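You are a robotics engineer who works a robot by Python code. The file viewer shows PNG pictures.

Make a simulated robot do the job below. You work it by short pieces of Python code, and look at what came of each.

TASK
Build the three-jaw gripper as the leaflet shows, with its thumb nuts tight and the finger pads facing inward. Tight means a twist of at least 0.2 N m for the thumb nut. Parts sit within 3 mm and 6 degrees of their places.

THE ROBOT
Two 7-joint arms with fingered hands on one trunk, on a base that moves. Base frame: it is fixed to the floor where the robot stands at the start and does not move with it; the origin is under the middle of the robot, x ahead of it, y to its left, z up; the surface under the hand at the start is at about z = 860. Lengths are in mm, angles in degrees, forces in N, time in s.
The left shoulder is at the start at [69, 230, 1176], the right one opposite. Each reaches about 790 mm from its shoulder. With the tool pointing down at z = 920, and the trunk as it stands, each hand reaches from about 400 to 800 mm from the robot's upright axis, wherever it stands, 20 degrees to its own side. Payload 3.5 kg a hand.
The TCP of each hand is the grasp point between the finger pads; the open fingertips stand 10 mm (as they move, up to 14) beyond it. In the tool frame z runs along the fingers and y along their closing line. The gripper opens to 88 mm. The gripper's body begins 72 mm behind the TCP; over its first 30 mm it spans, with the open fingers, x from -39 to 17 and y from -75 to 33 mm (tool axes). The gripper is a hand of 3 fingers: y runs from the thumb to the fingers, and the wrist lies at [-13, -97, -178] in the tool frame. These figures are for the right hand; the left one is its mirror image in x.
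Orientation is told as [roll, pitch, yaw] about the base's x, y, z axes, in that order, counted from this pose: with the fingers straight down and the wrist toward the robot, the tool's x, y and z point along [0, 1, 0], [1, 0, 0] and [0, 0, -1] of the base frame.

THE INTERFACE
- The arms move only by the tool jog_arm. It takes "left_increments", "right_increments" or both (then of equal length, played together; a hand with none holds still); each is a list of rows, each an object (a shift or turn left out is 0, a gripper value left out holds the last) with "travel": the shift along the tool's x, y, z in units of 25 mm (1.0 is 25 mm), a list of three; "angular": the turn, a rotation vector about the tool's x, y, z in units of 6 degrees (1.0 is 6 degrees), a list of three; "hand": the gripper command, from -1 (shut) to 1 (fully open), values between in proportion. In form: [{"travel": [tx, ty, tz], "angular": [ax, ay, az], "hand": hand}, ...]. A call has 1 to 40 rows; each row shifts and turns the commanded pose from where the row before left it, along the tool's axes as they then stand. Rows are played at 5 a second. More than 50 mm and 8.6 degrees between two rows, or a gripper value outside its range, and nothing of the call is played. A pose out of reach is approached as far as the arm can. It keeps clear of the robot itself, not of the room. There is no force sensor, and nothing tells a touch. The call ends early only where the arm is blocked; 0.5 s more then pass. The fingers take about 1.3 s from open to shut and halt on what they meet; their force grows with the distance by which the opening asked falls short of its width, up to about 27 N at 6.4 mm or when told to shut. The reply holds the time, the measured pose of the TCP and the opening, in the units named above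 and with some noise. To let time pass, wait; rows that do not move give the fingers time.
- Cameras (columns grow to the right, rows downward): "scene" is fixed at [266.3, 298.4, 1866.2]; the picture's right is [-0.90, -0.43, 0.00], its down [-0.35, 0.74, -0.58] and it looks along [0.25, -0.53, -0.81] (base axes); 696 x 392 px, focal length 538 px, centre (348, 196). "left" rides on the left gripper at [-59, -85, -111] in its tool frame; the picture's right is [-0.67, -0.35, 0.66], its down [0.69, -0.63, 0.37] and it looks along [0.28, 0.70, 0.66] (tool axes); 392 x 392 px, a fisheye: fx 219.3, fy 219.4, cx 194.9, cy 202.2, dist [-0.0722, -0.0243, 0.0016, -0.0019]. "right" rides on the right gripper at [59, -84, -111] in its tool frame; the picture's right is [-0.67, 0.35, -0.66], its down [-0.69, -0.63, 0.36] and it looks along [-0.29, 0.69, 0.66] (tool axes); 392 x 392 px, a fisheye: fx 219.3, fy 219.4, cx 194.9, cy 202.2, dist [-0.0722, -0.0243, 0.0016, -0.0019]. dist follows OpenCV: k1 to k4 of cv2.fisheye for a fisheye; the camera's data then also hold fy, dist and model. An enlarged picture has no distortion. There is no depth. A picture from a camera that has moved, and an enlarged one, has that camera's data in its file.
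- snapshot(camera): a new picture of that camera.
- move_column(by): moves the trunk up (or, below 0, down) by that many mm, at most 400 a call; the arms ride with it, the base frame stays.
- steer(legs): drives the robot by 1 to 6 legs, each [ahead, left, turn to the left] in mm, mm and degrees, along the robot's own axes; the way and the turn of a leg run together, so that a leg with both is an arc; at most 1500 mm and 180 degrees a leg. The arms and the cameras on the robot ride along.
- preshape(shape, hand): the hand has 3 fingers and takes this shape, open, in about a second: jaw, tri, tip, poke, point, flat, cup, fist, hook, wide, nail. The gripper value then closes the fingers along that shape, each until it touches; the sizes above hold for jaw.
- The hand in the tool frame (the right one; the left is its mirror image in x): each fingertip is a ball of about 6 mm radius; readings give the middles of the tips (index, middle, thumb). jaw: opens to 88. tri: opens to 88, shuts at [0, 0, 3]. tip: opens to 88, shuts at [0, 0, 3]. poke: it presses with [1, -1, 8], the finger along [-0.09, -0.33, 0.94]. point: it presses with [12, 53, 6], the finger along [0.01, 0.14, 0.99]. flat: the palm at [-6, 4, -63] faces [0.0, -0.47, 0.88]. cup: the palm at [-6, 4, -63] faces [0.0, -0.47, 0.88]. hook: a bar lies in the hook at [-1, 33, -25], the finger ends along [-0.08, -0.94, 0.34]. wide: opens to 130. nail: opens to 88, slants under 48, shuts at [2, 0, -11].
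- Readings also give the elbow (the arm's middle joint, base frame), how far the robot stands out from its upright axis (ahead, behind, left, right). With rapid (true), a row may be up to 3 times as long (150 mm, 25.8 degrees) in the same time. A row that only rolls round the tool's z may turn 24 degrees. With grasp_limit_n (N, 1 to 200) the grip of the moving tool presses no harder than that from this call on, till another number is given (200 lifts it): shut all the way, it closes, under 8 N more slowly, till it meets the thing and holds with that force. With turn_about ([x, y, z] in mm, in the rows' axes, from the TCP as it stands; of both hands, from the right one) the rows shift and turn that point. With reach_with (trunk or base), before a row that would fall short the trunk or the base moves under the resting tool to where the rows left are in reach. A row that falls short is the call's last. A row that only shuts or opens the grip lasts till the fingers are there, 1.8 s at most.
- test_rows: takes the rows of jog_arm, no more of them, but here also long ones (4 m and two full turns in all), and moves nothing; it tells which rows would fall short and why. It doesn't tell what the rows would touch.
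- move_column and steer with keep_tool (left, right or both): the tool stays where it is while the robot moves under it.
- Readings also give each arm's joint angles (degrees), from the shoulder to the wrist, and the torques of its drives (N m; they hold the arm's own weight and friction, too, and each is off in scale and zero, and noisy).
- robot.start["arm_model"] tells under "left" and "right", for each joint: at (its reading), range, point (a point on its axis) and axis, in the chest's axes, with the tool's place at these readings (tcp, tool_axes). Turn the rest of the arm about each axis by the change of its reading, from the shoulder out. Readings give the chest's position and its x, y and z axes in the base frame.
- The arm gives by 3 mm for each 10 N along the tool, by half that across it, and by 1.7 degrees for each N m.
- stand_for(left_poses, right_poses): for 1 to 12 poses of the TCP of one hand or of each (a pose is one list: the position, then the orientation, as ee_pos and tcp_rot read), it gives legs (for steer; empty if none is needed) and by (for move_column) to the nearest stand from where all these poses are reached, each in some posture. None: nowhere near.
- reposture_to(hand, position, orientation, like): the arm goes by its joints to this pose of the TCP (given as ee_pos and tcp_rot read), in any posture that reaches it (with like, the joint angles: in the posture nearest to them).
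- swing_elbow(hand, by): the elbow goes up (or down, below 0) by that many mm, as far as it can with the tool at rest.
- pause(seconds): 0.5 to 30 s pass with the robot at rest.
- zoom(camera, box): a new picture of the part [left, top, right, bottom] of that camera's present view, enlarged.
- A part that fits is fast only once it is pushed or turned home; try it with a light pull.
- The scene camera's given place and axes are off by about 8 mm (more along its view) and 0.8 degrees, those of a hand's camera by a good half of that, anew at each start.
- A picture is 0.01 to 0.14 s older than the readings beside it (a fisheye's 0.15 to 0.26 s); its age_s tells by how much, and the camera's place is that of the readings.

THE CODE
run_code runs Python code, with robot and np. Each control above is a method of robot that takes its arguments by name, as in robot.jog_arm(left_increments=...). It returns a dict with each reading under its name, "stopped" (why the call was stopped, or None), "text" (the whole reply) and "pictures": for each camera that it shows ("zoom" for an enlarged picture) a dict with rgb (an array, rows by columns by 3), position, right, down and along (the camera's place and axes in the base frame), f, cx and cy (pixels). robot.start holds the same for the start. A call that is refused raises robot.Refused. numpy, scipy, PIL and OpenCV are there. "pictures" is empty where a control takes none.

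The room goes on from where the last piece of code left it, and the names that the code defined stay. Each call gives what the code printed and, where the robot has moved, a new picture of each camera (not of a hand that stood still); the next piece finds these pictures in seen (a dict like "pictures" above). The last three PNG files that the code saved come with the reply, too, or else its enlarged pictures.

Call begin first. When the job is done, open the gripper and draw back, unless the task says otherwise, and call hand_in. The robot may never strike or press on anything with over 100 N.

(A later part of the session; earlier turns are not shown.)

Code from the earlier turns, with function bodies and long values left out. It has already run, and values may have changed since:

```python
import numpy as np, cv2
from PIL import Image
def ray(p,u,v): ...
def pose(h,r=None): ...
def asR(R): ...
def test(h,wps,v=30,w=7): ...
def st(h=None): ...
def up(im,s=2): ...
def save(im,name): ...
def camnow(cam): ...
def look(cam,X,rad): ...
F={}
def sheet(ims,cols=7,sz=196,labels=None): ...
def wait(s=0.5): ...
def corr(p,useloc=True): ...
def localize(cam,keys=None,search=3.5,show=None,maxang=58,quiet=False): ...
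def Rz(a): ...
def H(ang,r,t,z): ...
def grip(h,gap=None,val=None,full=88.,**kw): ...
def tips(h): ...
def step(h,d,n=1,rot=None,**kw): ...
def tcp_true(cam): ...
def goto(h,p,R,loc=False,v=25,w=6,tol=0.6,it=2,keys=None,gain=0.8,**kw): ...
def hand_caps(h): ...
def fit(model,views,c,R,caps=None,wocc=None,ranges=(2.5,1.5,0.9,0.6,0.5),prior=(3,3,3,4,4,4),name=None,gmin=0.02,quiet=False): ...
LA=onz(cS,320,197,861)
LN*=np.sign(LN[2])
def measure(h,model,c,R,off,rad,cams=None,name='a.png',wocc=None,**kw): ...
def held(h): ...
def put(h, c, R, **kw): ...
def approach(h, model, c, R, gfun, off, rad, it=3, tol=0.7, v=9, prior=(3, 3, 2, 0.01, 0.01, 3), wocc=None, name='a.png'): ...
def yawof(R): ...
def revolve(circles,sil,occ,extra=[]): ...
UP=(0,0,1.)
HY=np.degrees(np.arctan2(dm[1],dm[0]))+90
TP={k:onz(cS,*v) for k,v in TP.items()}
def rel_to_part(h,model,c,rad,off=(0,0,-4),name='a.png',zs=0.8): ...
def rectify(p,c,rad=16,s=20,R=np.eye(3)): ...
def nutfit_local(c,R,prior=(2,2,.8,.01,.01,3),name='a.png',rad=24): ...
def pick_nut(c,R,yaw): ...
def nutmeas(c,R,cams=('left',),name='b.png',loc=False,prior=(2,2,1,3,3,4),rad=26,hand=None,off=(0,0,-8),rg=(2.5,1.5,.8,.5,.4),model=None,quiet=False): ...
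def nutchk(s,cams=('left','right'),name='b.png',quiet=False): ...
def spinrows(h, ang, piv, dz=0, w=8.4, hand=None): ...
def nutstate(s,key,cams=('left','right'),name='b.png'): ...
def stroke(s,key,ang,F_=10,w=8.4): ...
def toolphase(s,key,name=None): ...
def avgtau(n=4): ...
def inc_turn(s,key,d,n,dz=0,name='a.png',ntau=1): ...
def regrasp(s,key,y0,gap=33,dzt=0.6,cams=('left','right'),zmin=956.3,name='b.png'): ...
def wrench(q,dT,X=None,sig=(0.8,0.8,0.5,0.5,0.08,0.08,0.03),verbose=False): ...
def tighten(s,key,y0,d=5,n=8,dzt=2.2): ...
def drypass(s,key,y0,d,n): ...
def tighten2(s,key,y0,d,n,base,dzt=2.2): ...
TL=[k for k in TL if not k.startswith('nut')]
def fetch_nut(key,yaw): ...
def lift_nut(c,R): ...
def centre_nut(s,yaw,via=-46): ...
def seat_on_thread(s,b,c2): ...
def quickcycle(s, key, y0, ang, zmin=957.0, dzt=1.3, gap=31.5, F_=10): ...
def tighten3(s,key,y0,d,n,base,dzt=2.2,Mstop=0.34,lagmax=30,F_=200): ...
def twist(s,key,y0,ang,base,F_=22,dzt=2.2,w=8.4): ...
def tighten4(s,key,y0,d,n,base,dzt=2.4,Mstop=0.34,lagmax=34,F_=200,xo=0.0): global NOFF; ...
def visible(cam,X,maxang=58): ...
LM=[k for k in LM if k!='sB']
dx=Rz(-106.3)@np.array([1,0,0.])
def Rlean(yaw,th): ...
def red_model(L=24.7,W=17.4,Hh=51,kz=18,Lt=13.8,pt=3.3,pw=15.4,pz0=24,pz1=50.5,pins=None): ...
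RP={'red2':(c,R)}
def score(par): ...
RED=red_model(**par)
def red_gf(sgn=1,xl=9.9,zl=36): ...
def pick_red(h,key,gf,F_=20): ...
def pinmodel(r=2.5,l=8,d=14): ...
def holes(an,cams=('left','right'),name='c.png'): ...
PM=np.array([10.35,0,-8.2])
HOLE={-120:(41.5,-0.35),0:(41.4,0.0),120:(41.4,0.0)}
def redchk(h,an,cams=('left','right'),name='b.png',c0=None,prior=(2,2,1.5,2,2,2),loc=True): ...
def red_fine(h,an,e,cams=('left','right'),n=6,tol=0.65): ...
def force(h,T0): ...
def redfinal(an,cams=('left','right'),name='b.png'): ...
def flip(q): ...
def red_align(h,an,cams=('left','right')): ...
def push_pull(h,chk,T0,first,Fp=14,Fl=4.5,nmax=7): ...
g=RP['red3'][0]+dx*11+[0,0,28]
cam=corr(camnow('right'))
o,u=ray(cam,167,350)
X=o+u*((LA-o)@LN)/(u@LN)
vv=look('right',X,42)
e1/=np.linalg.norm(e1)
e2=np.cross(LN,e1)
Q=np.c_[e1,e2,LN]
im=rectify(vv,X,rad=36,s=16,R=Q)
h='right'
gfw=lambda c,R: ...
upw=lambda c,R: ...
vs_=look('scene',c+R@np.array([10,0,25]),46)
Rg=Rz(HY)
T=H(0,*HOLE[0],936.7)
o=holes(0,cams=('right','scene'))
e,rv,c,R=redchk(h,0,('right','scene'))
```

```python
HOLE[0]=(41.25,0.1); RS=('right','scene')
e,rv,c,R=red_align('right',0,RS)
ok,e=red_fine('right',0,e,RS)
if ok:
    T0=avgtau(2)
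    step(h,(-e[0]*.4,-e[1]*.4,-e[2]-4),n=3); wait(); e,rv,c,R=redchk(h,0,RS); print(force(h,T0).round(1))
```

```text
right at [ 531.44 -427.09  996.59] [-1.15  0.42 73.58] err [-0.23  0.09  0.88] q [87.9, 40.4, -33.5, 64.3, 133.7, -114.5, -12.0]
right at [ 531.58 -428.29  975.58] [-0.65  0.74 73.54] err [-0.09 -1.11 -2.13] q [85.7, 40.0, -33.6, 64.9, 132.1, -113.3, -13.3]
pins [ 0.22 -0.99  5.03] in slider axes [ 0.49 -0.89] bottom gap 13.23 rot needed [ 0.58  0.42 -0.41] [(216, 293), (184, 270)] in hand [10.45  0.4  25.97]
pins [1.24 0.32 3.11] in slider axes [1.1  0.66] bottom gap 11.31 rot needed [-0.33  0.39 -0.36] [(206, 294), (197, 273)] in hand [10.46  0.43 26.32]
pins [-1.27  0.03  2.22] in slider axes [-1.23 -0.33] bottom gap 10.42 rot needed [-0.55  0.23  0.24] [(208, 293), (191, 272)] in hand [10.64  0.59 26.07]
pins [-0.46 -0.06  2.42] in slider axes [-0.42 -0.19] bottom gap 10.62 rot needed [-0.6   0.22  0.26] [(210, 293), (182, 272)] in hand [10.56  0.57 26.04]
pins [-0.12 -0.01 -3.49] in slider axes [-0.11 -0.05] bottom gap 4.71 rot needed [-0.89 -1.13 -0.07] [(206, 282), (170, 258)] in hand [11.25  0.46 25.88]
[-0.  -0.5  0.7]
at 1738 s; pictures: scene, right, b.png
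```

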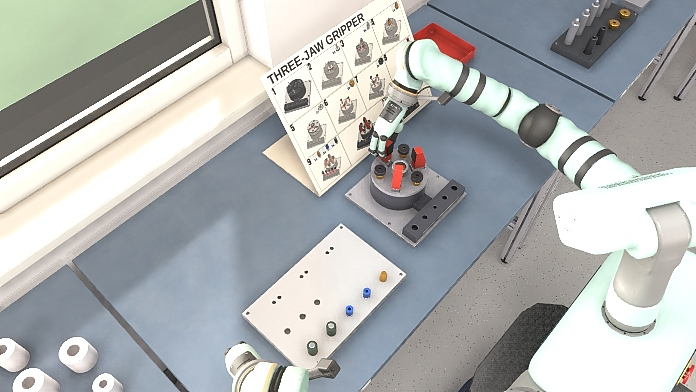

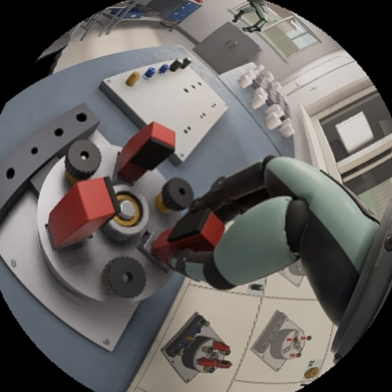

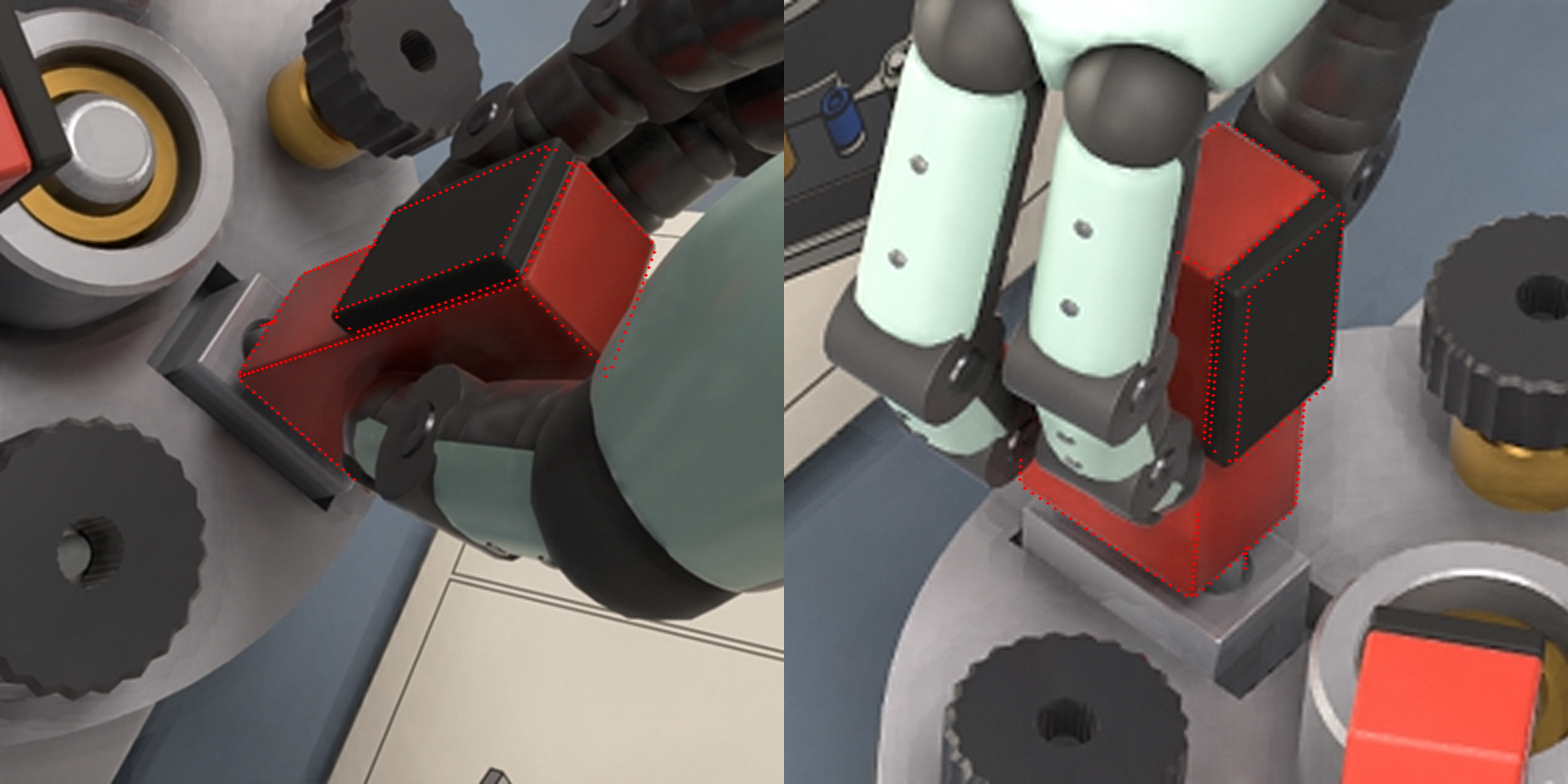

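```python
f_,dz_=push_pull(h,lambda: redchk(h,0,RS)[0][2],T0,4.4)
if dz_<1:
    grip(h,27); wait(); step(h,(0,0,75),n=6); wait()
    redfinal(0,RS); redfinal(120,RS,name='a.png'); redfinal(-120,RS,name='c.png')
```

```text
pins [-0.37 -0.25 -7.82] in slider axes [-0.29 -0.34] bottom gap 0.38 rot needed [ 0.21 -0.16 -1.81] [(225, 280), (179, 252)] in hand [10.62  0.02 25.91]
   force [0.2 0.1 0.4]
   force [-0.6 -1.  -3.3] tcp z 962.7
   force [ 0.5  0.7 -7.5] tcp z 962.1
   force [ -2.   -1.  -11.5] tcp z 961.3
   force [ -2.4  -1.3 -12.7] tcp z 961.1
   force [ -2.7  -0.4 -16.5] tcp z 961.1
pins [-0.46  0.06 -7.77] in slider axes [-0.46 -0.07] bottom gap 0.43 rot needed [-0.32  0.41 -1.84] [(201, 273), (182, 250)] in hand [10.47 -0.38 23.8 ]
   force [ -0.4  -0.4 -11.4] tcp z 961.5
   force [-0.8 -2.1 -6.9] tcp z 961.2
   force [-0.3 -2.6 -3. ] tcp z 961.6
   force [-1.5 -1.2 -1.9] tcp z 962.0
pins [-0.49 -0.31 -7.56] in slider axes [-0.38 -0.43] bottom gap 0.64 rot needed [-0.03  0.42 -2.67] [(213, 273), (165, 256)] in hand [10.77 -0.33 25.17]
   force [-0.8 -1.4  3. ] tcp z 963.2
pins [-0.54 -0.31 -7.64] in slider axes [-0.43 -0.45] bottom gap 0.56 rot needed [-0.69  0.49 -2.39] [(214, 272), (154, 259)] in hand [11.12  0.16 25.95]
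   force [-0.5 -1.5  5.4] tcp z 962.4
pins [-0.74  0.05 -7.46] in slider axes [-0.72 -0.16] bottom gap 0.74 rot needed [-0.13  0.31 -2.13] [(216, 273), (147, 251)] in hand [11.32  0.29 26.41]
PULL: force 5.4 N, part rose 0.31 mm
[-1.1 -0.4 -4.8]
right gap 25.4 [[7.5, 18.8, 5.1], [-6.9, 18.7, 4.1], [-0.3, -19.9, 3.5]]
pins [-0.87  0.3  -8.04] in slider axes [-0.92  0.05] bottom gap 0.16 rot needed [ 0.17  0.08 -1.92] [(213, 286), (178, 292)] in hand [-513.1   205.99  123.84]
pins [-0.1  -1.84 -7.79] in slider axes [-1.76  0.54] bottom gap 0.41 rot needed [ 0.8  -0.15  0.24] [(234, 331), (131, 207)] in hand [-490.66  159.35  123.4 ]
pins [ 0.3  -0.17 -8.13] in slider axes [-0.1   0.33] bottom gap 0.07 rot needed [ 0.52 -0.13 -1.24] [(204, 283), (226, 291)] in hand [-542.47  162.07  124.03]
at 1757 s; pictures: scene, right, b.png, a.png, c.png
```

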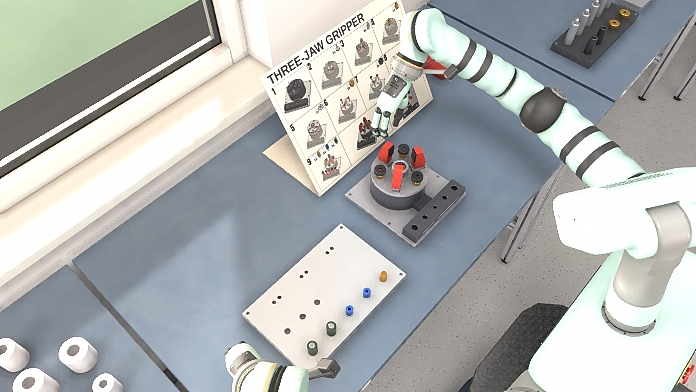

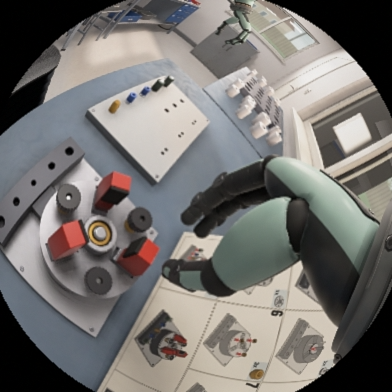

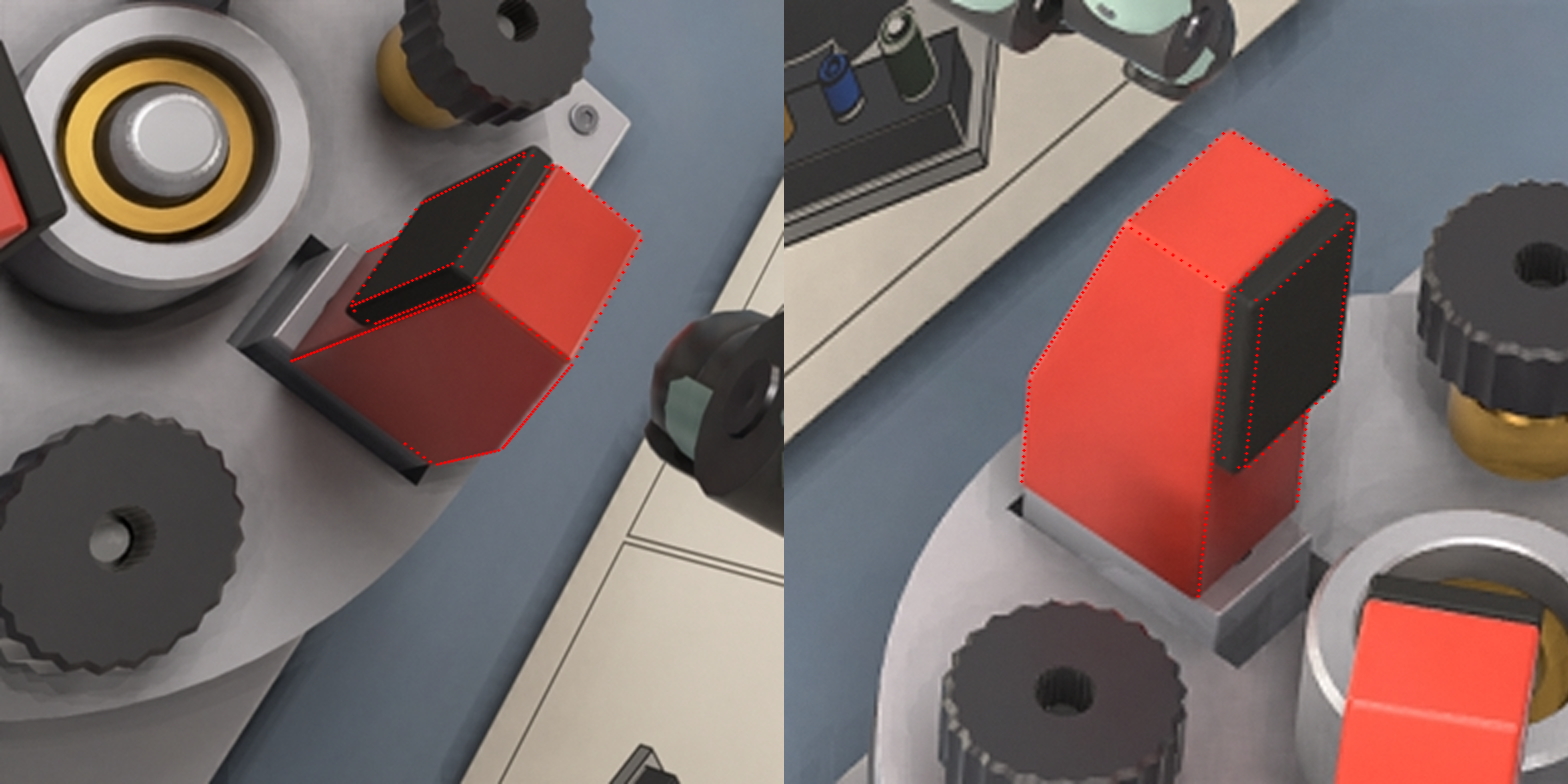

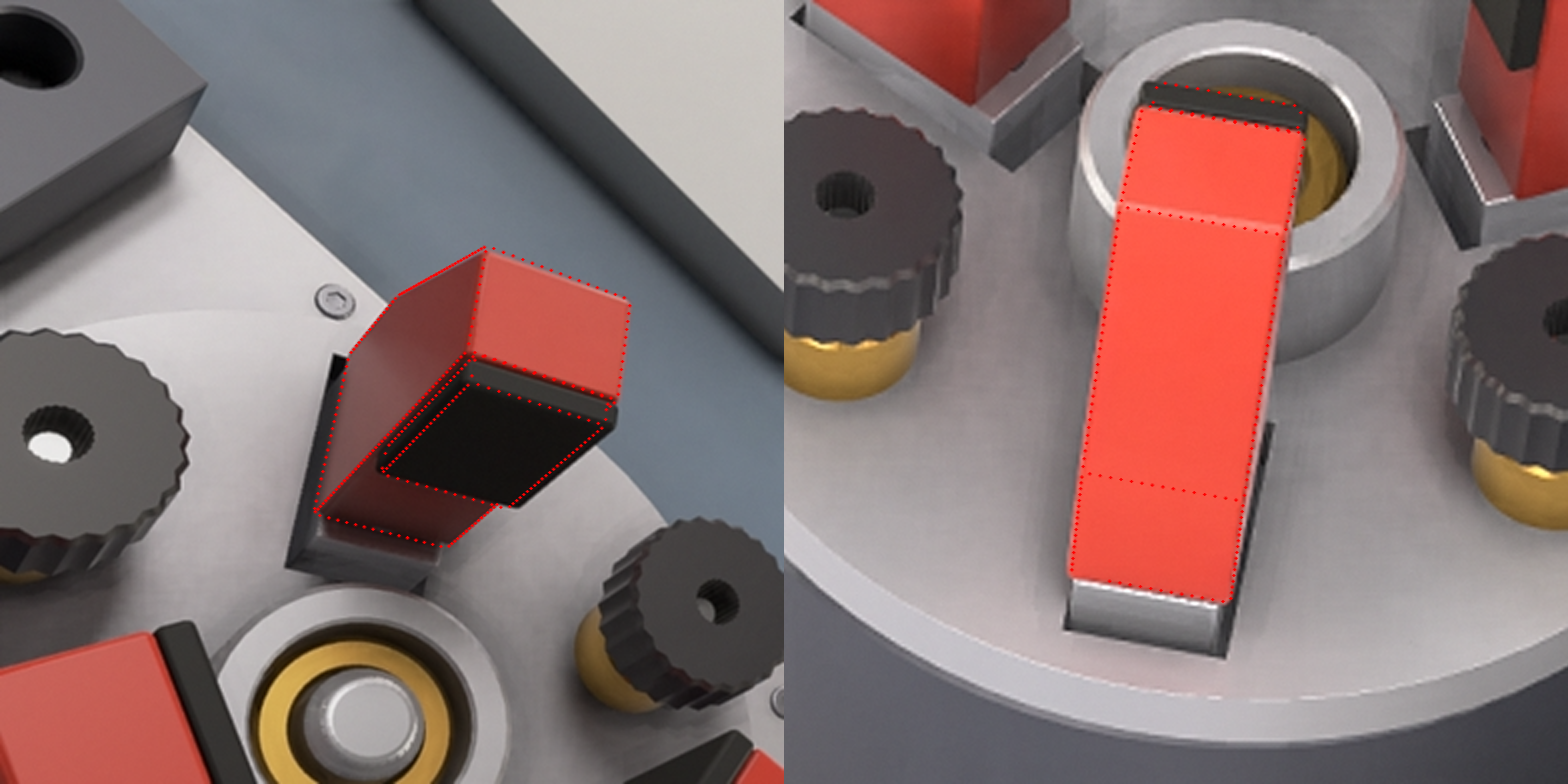

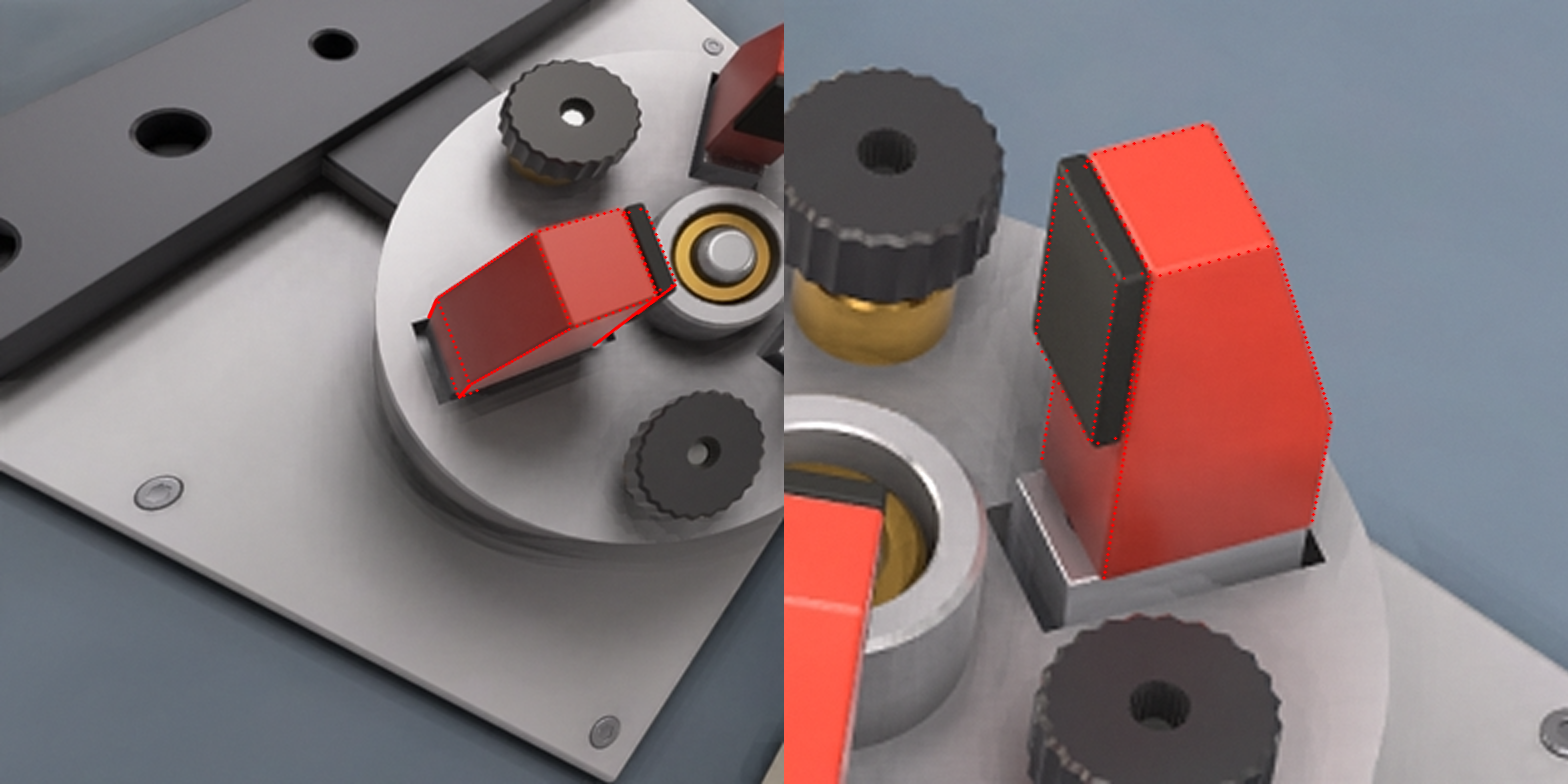

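```python
import glob,os
print(sorted(glob.glob('*.png')), os.getcwd())
p=robot.snapshot(camera='scene')['pictures']['scene']; save(up(p['rgb'],2),'sc.png')
```

```text
['a.png', 'b.png', 'c.png'] /workdir/runs/start0
at 1757 s; pictures: sc.png
```

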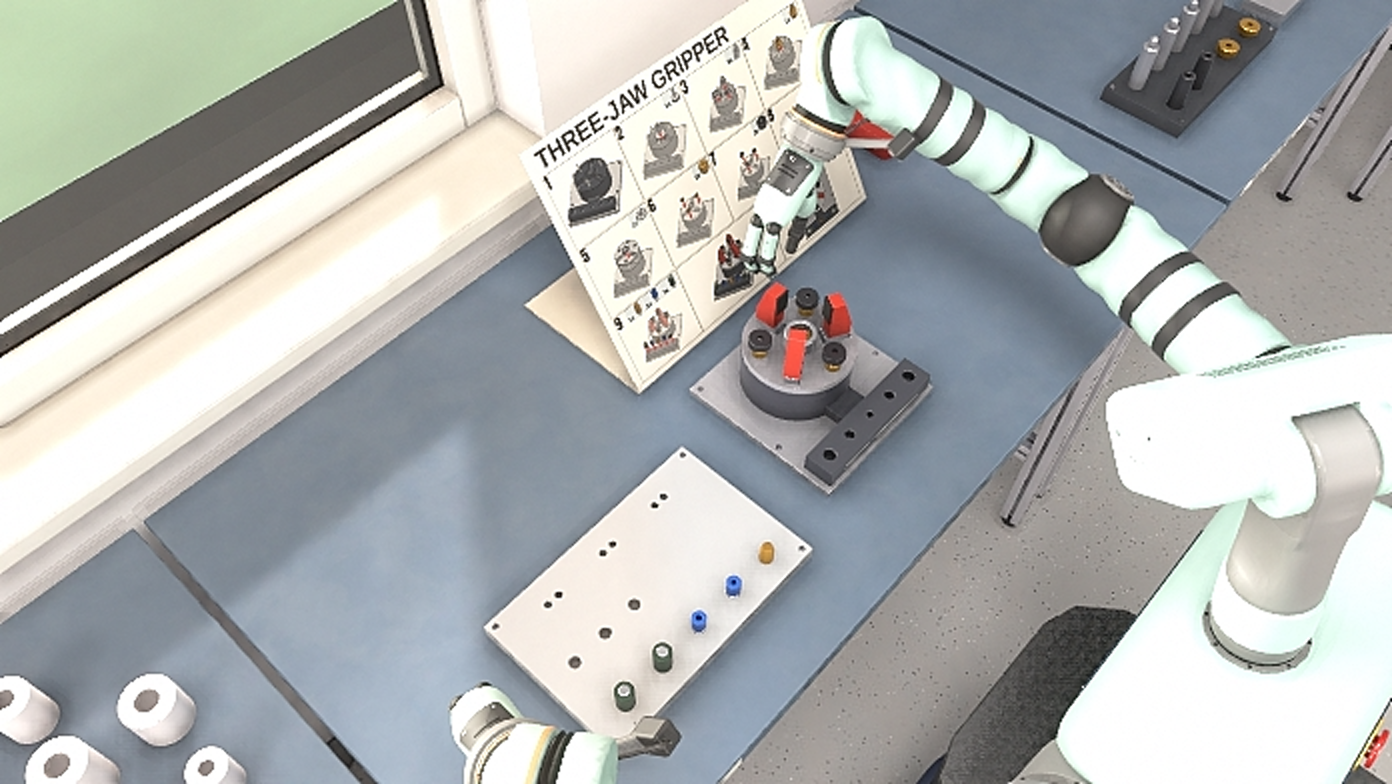

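```python
h='right'
for yaw in (25,35):
    for k,m in (('sil','m3'),('bl2','m4'),('gr1','m5'),('gr2','m1')):
        c=TP[k]; M=F[m]
        print(yaw,k,m,test(h,[((425,-188,1037),yaw),((c[0],c[1],960),yaw),((c[0],c[1],892),yaw),((c[0],c[1],960),yaw),((M[0],M[1],960),yaw),((M[0],M[1],905),yaw)])[:300])
print(test('left',[((500,230,1060),-20)])[:200])
ims=[look('scene',TP[k]-[0,0,10],22)['rgb'] for k in ('gr1','gr2','bl1','bl2','sil')]
save(sheet(ims,cols=3,sz=460),'a.png')
```

```text
25 sil m3 every row is in reach
right fingertips at the last pose, as now bent (base frame): [[409.0, -370.0, 902.0], [415.0, -382.0, 901.0], [376.0, -392.0, 902.0]]
25 bl2 m4 every row is in reach
right fingertips at the last pose, as now bent (base frame): [[398.0, -404.0, 902.0], [405.0, -416.0, 901.0], [366.0, -426.0, 902.0]]
25 gr1 m5 every row is in reach
right fingertips at the last pose, as now bent (base frame): [[389.0, -438.0, 902.0], [395.0, -450.0, 901.0], [356.0, -460.0, 902.0]]
25 gr2 m1 every row is in reach
right fingertips at the last pose, as now bent (base frame): [[429.0, -302.0, 902.0], [435.0, -315.0, 901.0], [396.0, -325.0, 902.0]]
35 sil m3 every row is in reach
right fingertips at the last pose, as now bent (base frame): [[406.0, -368.0, 902.0], [415.0, -378.0, 901.0], [378.0, -396.0, 902.0]]
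35 bl2 m4 every row is in reach
right fingertips at the last pose, as now bent (base frame): [[396.0, -401.0, 902.0], [405.0, -412.0, 901.0], [368.0, -429.0, 902.0]]
35 gr1 m5 every row is in reach
right fingertips at the last pose, as now bent (base frame): [[386.0, -435.0, 902.0], [395.0, -446.0, 901.0], [358.0, -463.0, 902.0]]
35 gr2 m1 every row is in reach
right fingertips at the last pose, as now bent (base frame): [[426.0, -301.0, 902.0], [435.0, -312.0, 901.0], [398.0, -329.0, 902.0]]
every row is in reach
left fingertips at the last pose, as now bent (base frame): [[514.0, 217.0, 1058.0], [519.0, 230.0, 1058.0], [479.0, 237.0, 1059.0]]
at 1757 s; pictures: scene, a.png
```

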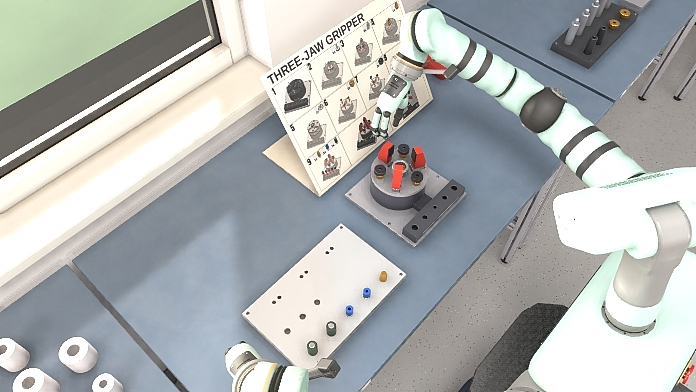

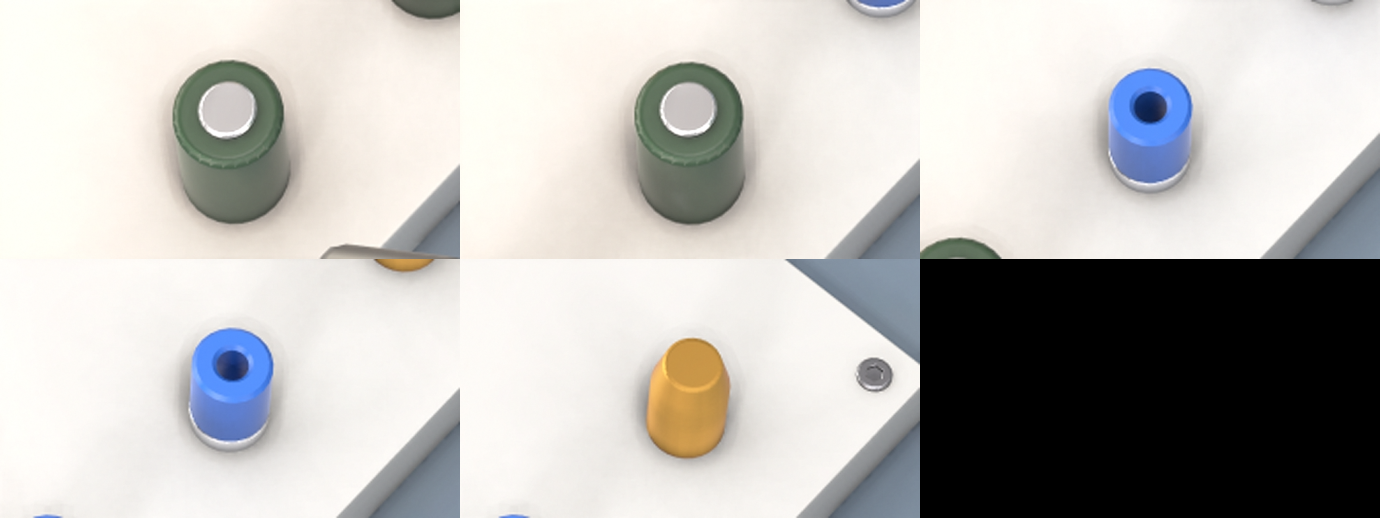

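```python
goto('left',(505,220,1060),-20,it=1)
h='right'
goto(h,(500,-330,1050),30,it=1); wait()
p=robot.snapshot(camera='right')['pictures']['right']; save(up(p['rgb'],2),'a.png')
z=robot.zoom(camera='scene',box=[300,132,370,186])['pictures']['zoom']; save(up(z['rgb'],2),'b.png')
```

```text
left at [ 505.63  218.14 1059.47] [ -0.11   0.01 -19.98] err [ 0.63 -1.86 -0.53] q [116.0, 131.7, -87.1, 112.6, 128.5, -80.3, 26.7]
right at [ 499.63 -329.48 1050.12] [-0.1  -0.08 29.63] err [-0.37  0.52  0.12] q [95.8, 46.6, -45.6, 96.2, 109.3, -97.4, 51.8]
at 1761 s; pictures: scene, right, left, a.png, b.png
```

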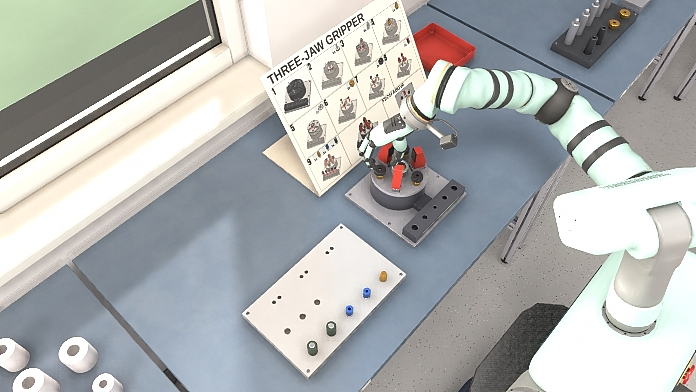

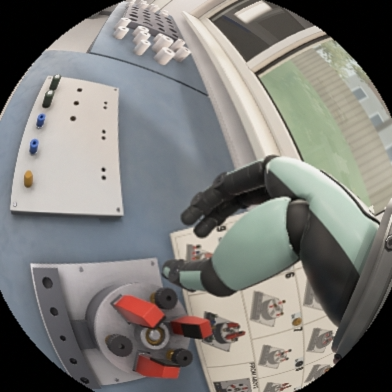

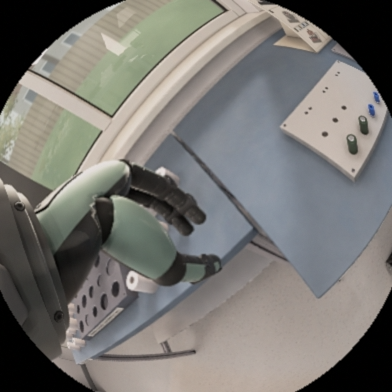

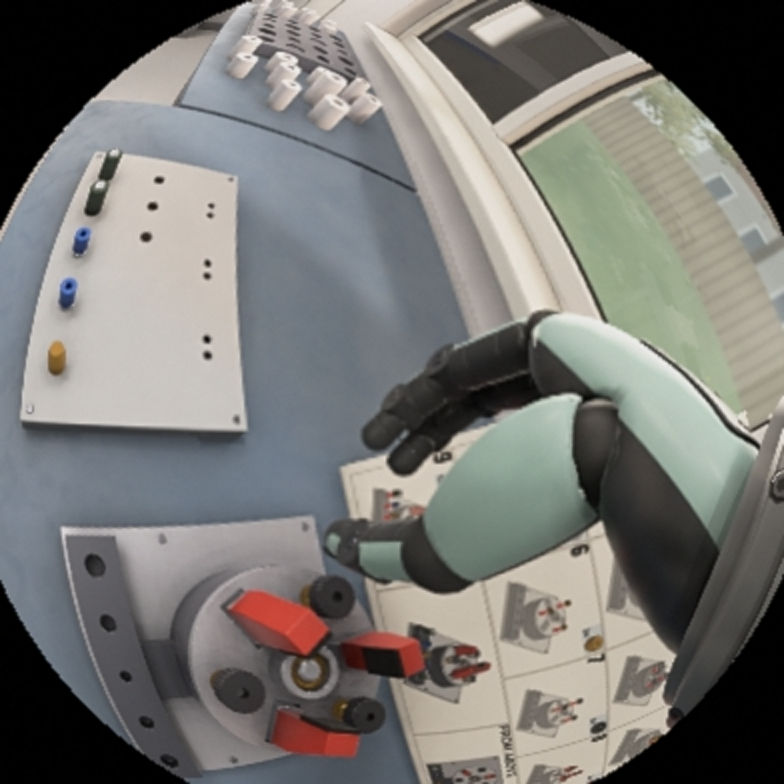

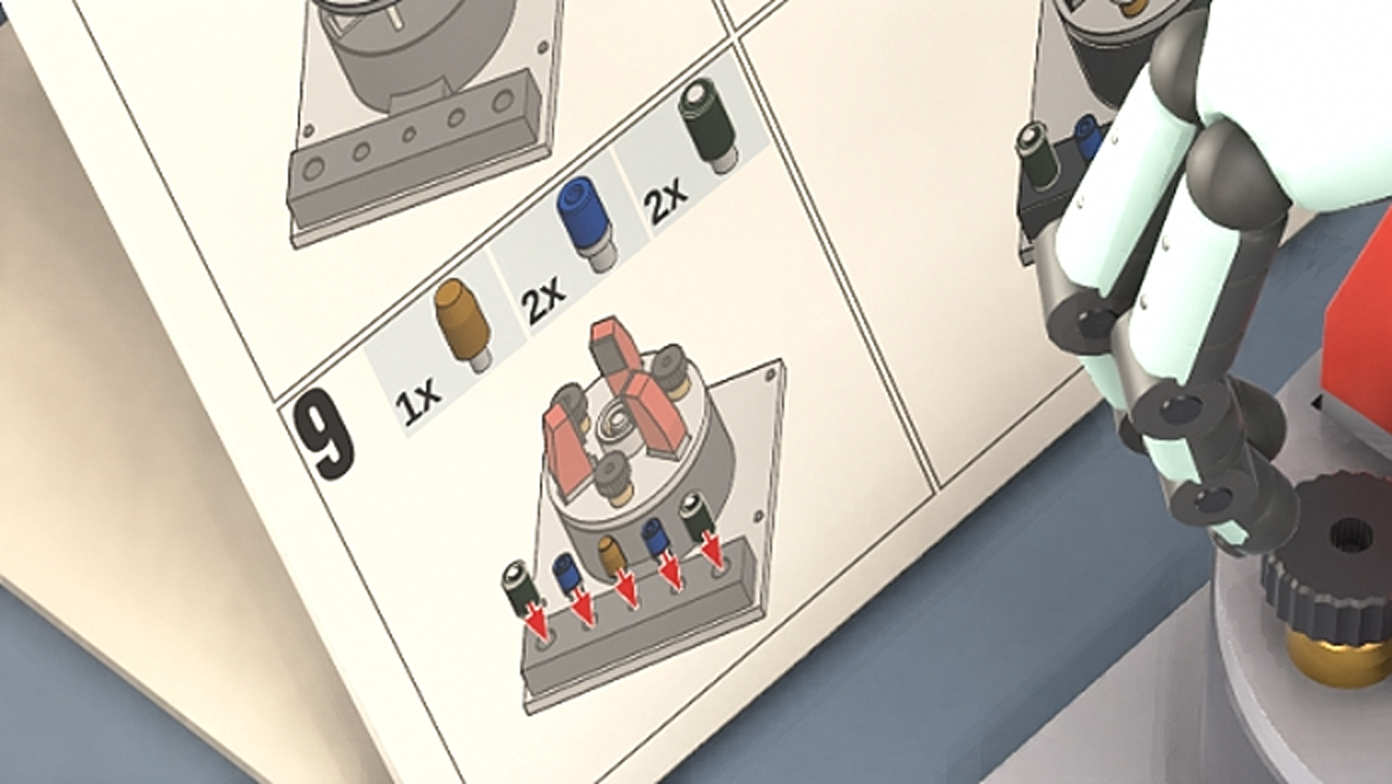

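```python
c=TP['sil']
goto(h,(450,-200,1040),30,it=1)
goto(h,(c[0],c[1],935),30,it=1); wait()
localize('right',keys=TL+['m1','m2','m3','NL']); localize('scene',keys=TL+LM)
vs={k:[look(cam,TP[k]-[0,0,12],20) for cam in ('right','scene')] for k in ('sil','bl2','bl1','gr2')}
save(sheet([vs[k][0]['rgb'] for k in vs]+[vs[k][1]['rgb'][:,152:544] for k in vs],cols=4,sz=392),'a.png')
tips(h)
```

```text
right at [ 449.84 -200.92 1041.4 ] [ 0.13  0.11 30.  ] err [-0.16 -0.92  1.4 ] q [104.0, 34.9, -53.5, 104.1, 104.4, -98.5, 74.3]
right at [ 426.21 -185.18  931.74] [ 0.19  0.04 30.09] err [ 0.7   2.68 -3.26] q [92.6, 32.1, -61.3, 113.6, 86.9, -93.1, 80.3]
loc right ['TNR', 'gr1', 'gr2', 'bl1', 'bl2', 'NL'] rot [-0.05 -0.    0.04] shift [-0.15 -0.26 -0.82] res 0.09
loc scene ['TFL', 'TFR', 'TNR', 'gr1', 'gr2', 'bl1', 'bl2', 'FL', 'NL', 'NR', 'TFR', 'TNR', 'TFL'] rot [-0.03 -0.01  0.03] shift [-0.33  0.43 -0.11] res 0.1
right gap 25.9 [[7.2, 19.5, 3.5], [-6.9, 18.7, 4.1], [-0.3, -19.9, 3.5]]
at 1764 s; pictures: scene, right, a.png
```

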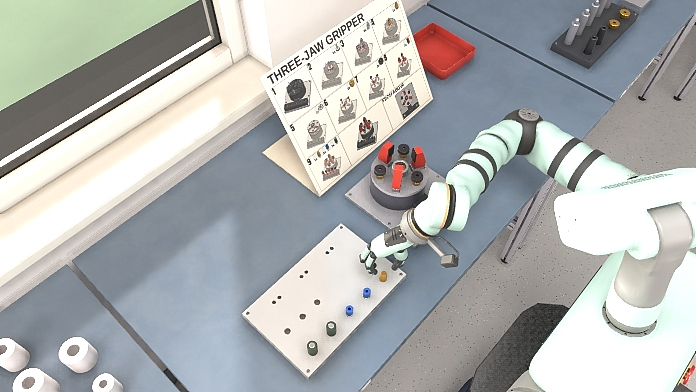

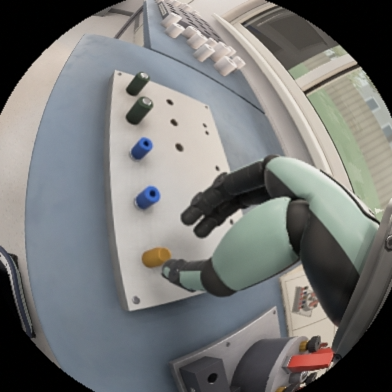

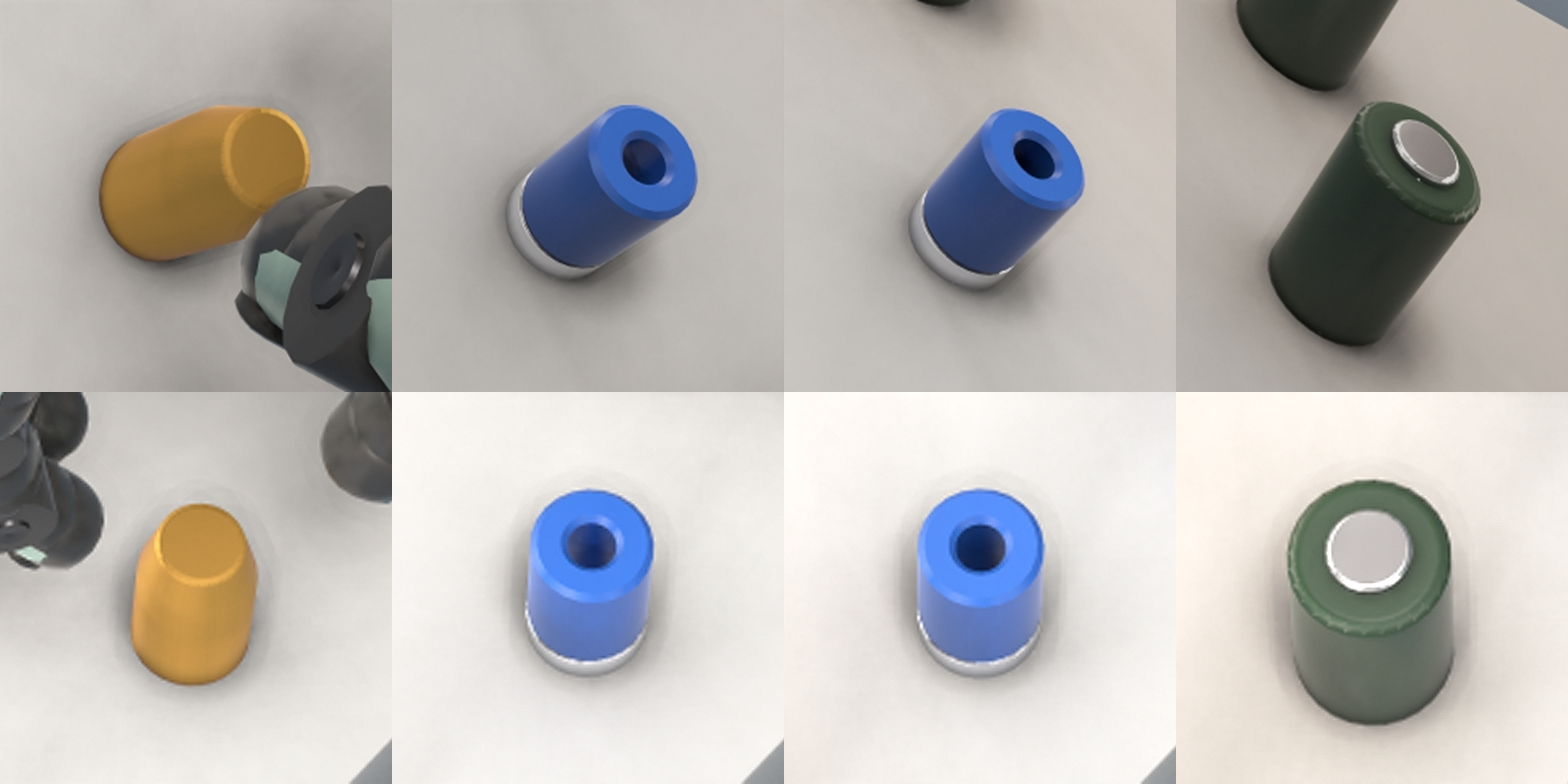

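```python
def sil_model(ro=7.5,rt=5.4,ht=8,H=23.4,peg=None):
    C=[(rt,-0.5,UP,(0.95,0.3)),(ro,-H+0.5,'out','out')]; S=[(rt,-0.8,ro,-ht),(ro,-ht,ro,-H+1)]; O=[(rt,-0.5,ro,-ht),(ro,-ht,ro,-H+0.5)]
    if peg: C+=[(peg[0],-H-peg[1]+peg[2],'out','out')]; S+=[(peg[0],-H,peg[0],-H-peg[1]+peg[2])]
    return revolve(C,S,O)
def bl_model(ro=7.5,hb=17,H=21,peg=None):
    C=[(ro,-1,UP,'out'),(2.6,-1,UP,UP),(ro,-hb,'out','out'),(ro,-H+0.4,'out','out')]; S=[(ro,-1,ro,-H+1)]; O=[(ro,-1.05,ro,-H+0.4)]
    if peg: C+=[(peg[0],-H-peg[1]+peg[2],'out','out')]; S+=[(peg[0],-H,peg[0],-H-peg[1]+peg[2])]
    return revolve(C,S,O)
def gr_model(ro=10,hc=1.5,H=29.4,peg=None):
    C=[(4.4,0,UP,UP),(ro,-hc-1,UP,'out'),(ro,-H+0.4,'out','out')]; S=[(ro,-hc-1,ro,-H+1)]; O=[(ro,-hc-1,ro,-H+0.4)]
    if peg: C+=[(peg[0],-H-peg[1]+peg[2],'out','out')]; S+=[(peg[0],-H,peg[0],-H-peg[1]+peg[2])]
    return revolve(C,S,O)
ims=[]
for k,m in (('sil',sil_model()),('bl2',bl_model()),('gr2',gr_model())):
    c,R=fit(m,vs[k],TP[k],np.eye(3),caps=hand_caps(h),prior=(2,2,1,2,2,.01),name='t.png'); ims.append(cv2.resize(np.array(Image.open('t.png')),None,fx=.7,fy=.7,interpolation=cv2.INTER_AREA))
os.remove('t.png')
save(np.vstack(ims),'a.png')
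```

```text
fit [ 425.78 -187.67  901.55] rpy [0.44 0.63 0.  ] inl [(99, 105), (95, 124)] sd [0.13 0.12 0.17 0.41 0.39 0.01]
fit [ 439.78 -139.64  899.84] rpy [-0.46  0.56 -0.  ] inl [(158, 181), (157, 182)] sd [0.08 0.07 0.11 0.37 0.38 0.01]
fit [468.42 -43.4  907.71] rpy [-1.24  0.1  -0.  ] inl [(131, 220), (99, 218)] sd [0.08 0.09 0.09 0.32 0.31 0.01]
at 1764 s; pictures: a.png
```

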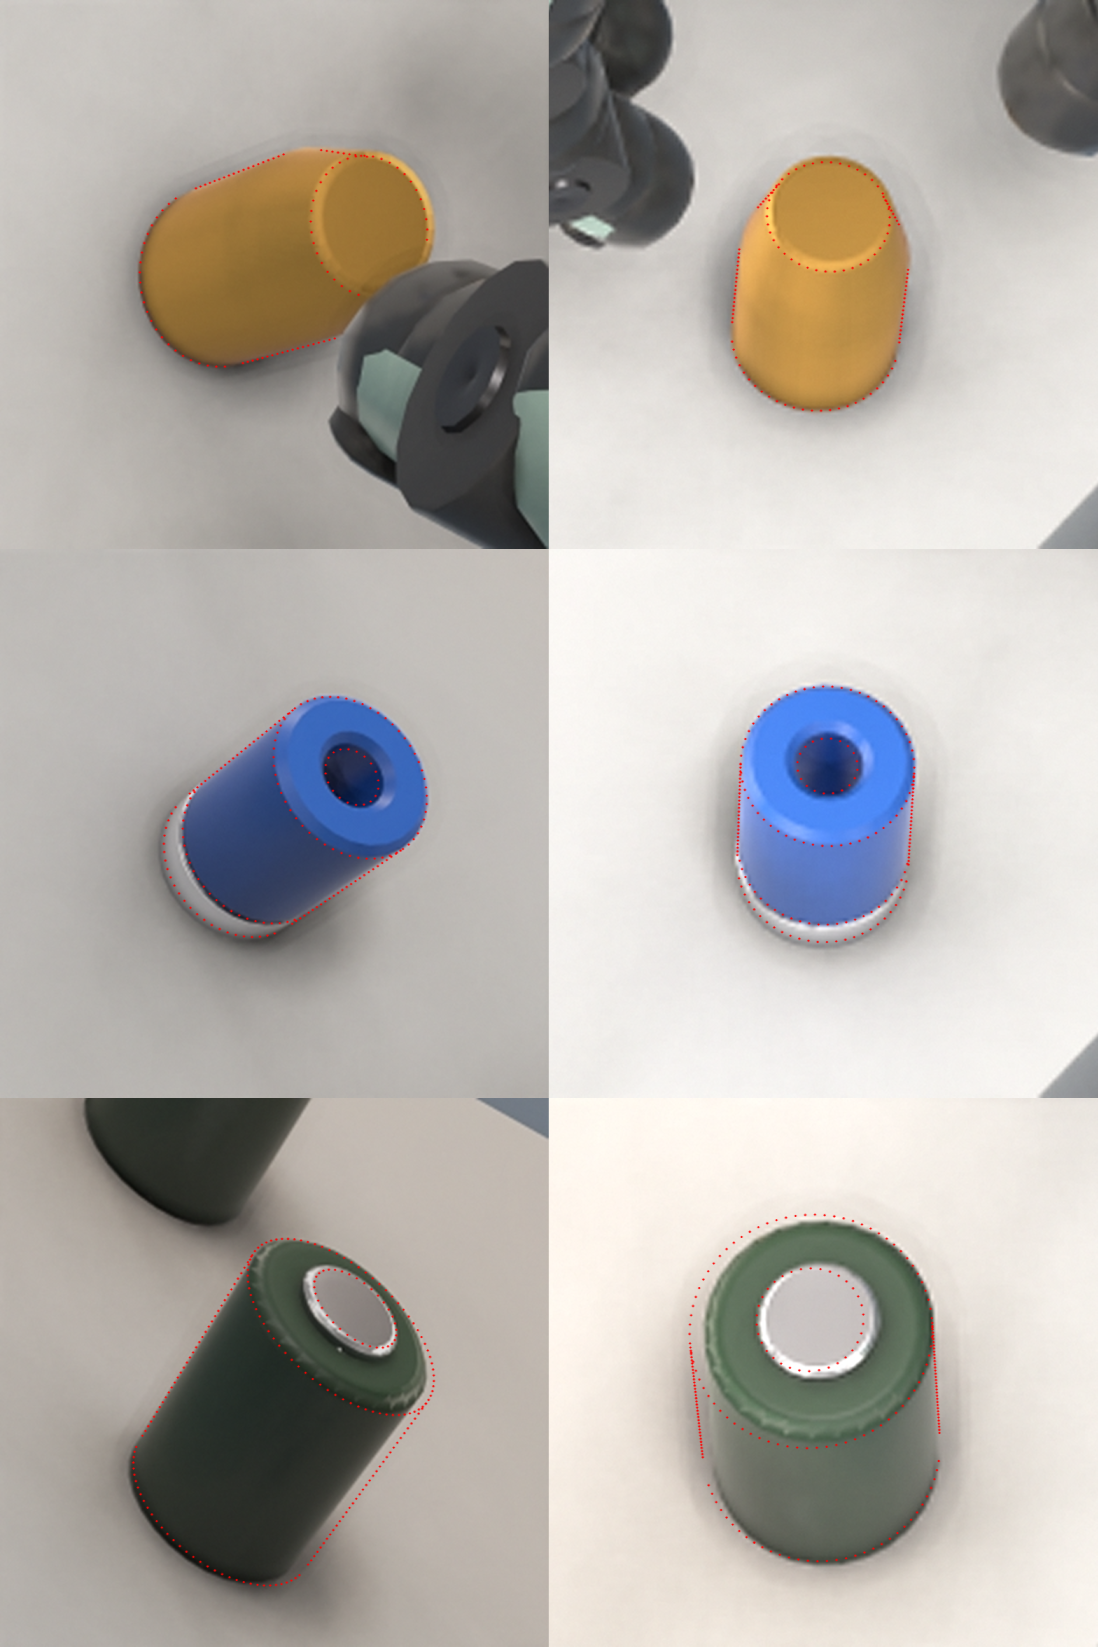

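```python
def bl_model(ro=7.5,hb=17,H=21.4,rc=7.8,rb=2.9,peg=None):
    C=[(ro,-1,UP,'out'),(rb,-1,UP,UP),(ro,-hb,'out','out'),(rc,-H+0.5,'out','out')]; S=[(ro,-1,ro,-hb)]; O=[(ro,-1.05,ro,-H+0.5)]
    if peg: C+=[(peg[0],-H-peg[1]+peg[2],'out','out')]; S+=[(peg[0],-H,peg[0],-H-peg[1]+peg[2])]
    return revolve(C,S,O)
def gr_model(ro=9.4,hc=2.3,H=29.4,rc=5.0,peg=None):
    C=[(rc,-0.6,UP,UP),(ro,-hc,UP,'out'),(ro,-H+0.4,'out','out')]; S=[(ro,-hc,ro,-H+1)]; O=[(ro,-hc,ro,-H+0.4)]
    if peg: C+=[(peg[0],-H-peg[1]+peg[2],'out','out')]; S+=[(peg[0],-H,peg[0],-H-peg[1]+peg[2])]
    return revolve(C,S,O)
def tune(mf,par,views,c,R=np.eye(3),prior=(2,2,1,1,1,.01),caps=None,wocc=None,it=2):
    cur_={k:v[0] for k,v in par.items()}
    def sc(kw):
        c2,R2=fit(mf(**kw),views,c,R,caps=caps,wocc=wocc,prior=prior,ranges=(1.2,.7,.4),quiet=True); return sum(a for a,b in fit.info)/sum(b for a,b in fit.info),c2,R2
    for _ in range(it):
        for k,v in par.items():
            cand=cur_[k]+v[1]*np.arange(-2,3); ss=np.array([sc({**cur_,k:x})[0] for x in cand]); w=np.exp((ss-ss.max())/0.01); cur_[k]=round(float((cand*w).sum()/w.sum()),2)
    s,c2,R2=sc(cur_); print(cur_,round(s,3),c2,R2[:2,2]*57.3); return cur_
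Psil=tune(sil_model,dict(ro=(7.5,.12),rt=(5.4,.15),ht=(8,.7),H=(23.4,.3)),vs['sil'],TP['sil'],caps=hand_caps(h))
Pbl=tune(bl_model,dict(ro=(7.5,.12),hb=(17,.3),H=(21.4,.3),rc=(7.8,.15),rb=(2.9,.15)),vs['bl2'],TP['bl2']+[0,0,.4])
Pgr=tune(gr_model,dict(ro=(9.4,.12),hc=(2.3,.3),H=(29.4,.3),rc=(5,.15)),vs['gr2'],TP['gr2'])
```

```text
{'ro': 7.48, 'rt': 5.55, 'ht': 7.63, 'H': 24.3} 0.962 [ 425.65 -187.61  902.18] [ 0.08 -0.08]
{'ro': 7.4, 'hb': 17.56, 'H': 21.59, 'rc': 7.71, 'rb': 2.94} 0.949 [ 439.7  -139.65  900.09] [-0.02 -0.05]
{'ro': 9.28, 'hc': 2.04, 'H': 29.39, 'rc': 4.94} 0.895 [467.8  -43.73 907.95] [0.5  0.02]
at 1764 s; pictures: none, as the robot has not moved
```

```python
SIL=sil_model(**Psil); BL=bl_model(**Pbl); GR=gr_model(**Pgr)
TP['sil']=np.array([425.65,-187.61,902.18])
def pick_round(key,model,dz,gap,yaw=30,zc_=960):
    c=TP[key].copy(); grip(h,gap)
    p,_=pose(h)
    if np.linalg.norm(p[:2]-c[:2])>10:
        goto(h,(c[0],c[1],max(p[2],zc_)),yaw,it=1)
    goto(h,(c[0],c[1],c[2]+28),yaw,it=1); wait()
    localize(h,keys=TL+[k for k in LM if k not in TL])
    c=rel_to_part(h,model,c,24,off=(0,0,-12))
    for d_,tol in ((12,0.9),(-dz,0.9)):
        gf=lambda c,R:(c+np.array([0,0,d_])-asR(yaw)@np.array([0.0,1.0,0]),asR(yaw))
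        c,_=approach(h,model,c,np.eye(3),gf,(0,0,-12),24,it=2,prior=(2,2,.8,.01,.01,.01),tol=tol)
    p,Rt=tcp_true(h); print('in tool',Rt.T@(c-p)); return c
c=pick_round('sil',SIL,10.0,28)
```

```text
right gap 26.5 [[7.8, 19.1, 2.8], [-6.9, 18.7, 4.1], [-0.3, -19.9, 3.5]]
right at [ 425.13 -187.51  929.61] [-0.32  0.21 30.14] err [-0.52  0.1  -0.57] q [91.7, 32.0, -60.7, 113.9, 86.8, -94.3, 80.2]
loc right ['TNR', 'gr1', 'gr2', 'bl1', 'bl2', 'NL'] rot [-0.01 -0.02 -0.  ] shift [ 1.1  -0.59 -0.53] res 0.09
fit [ 425.88 -187.56  901.67] rpy [-0. -0. -0.] inl [(118, 128)] sd [0.36 0.07 0.57 0.01 0.01 0.01]
  approach err [ -0.7   0.2 -15.8]
  approach err [ 0.49 -0.65 -0.12]
  part [ 425.19 -186.    901.18] [-0. -0. -0.] [(98, 107)]
  approach err [  0.49  -0.65 -22.12]
  approach err [ 0.56  0.19 -1.59]
  approach err [-0.64  0.06  1.1 ]
  part [ 425.4  -186.87  902.13] [-0.  0. -0.] [(116, 129)]
in tool [  0.4    0.54 -11.09]
at 1769 s; pictures: scene, right, a.png
```

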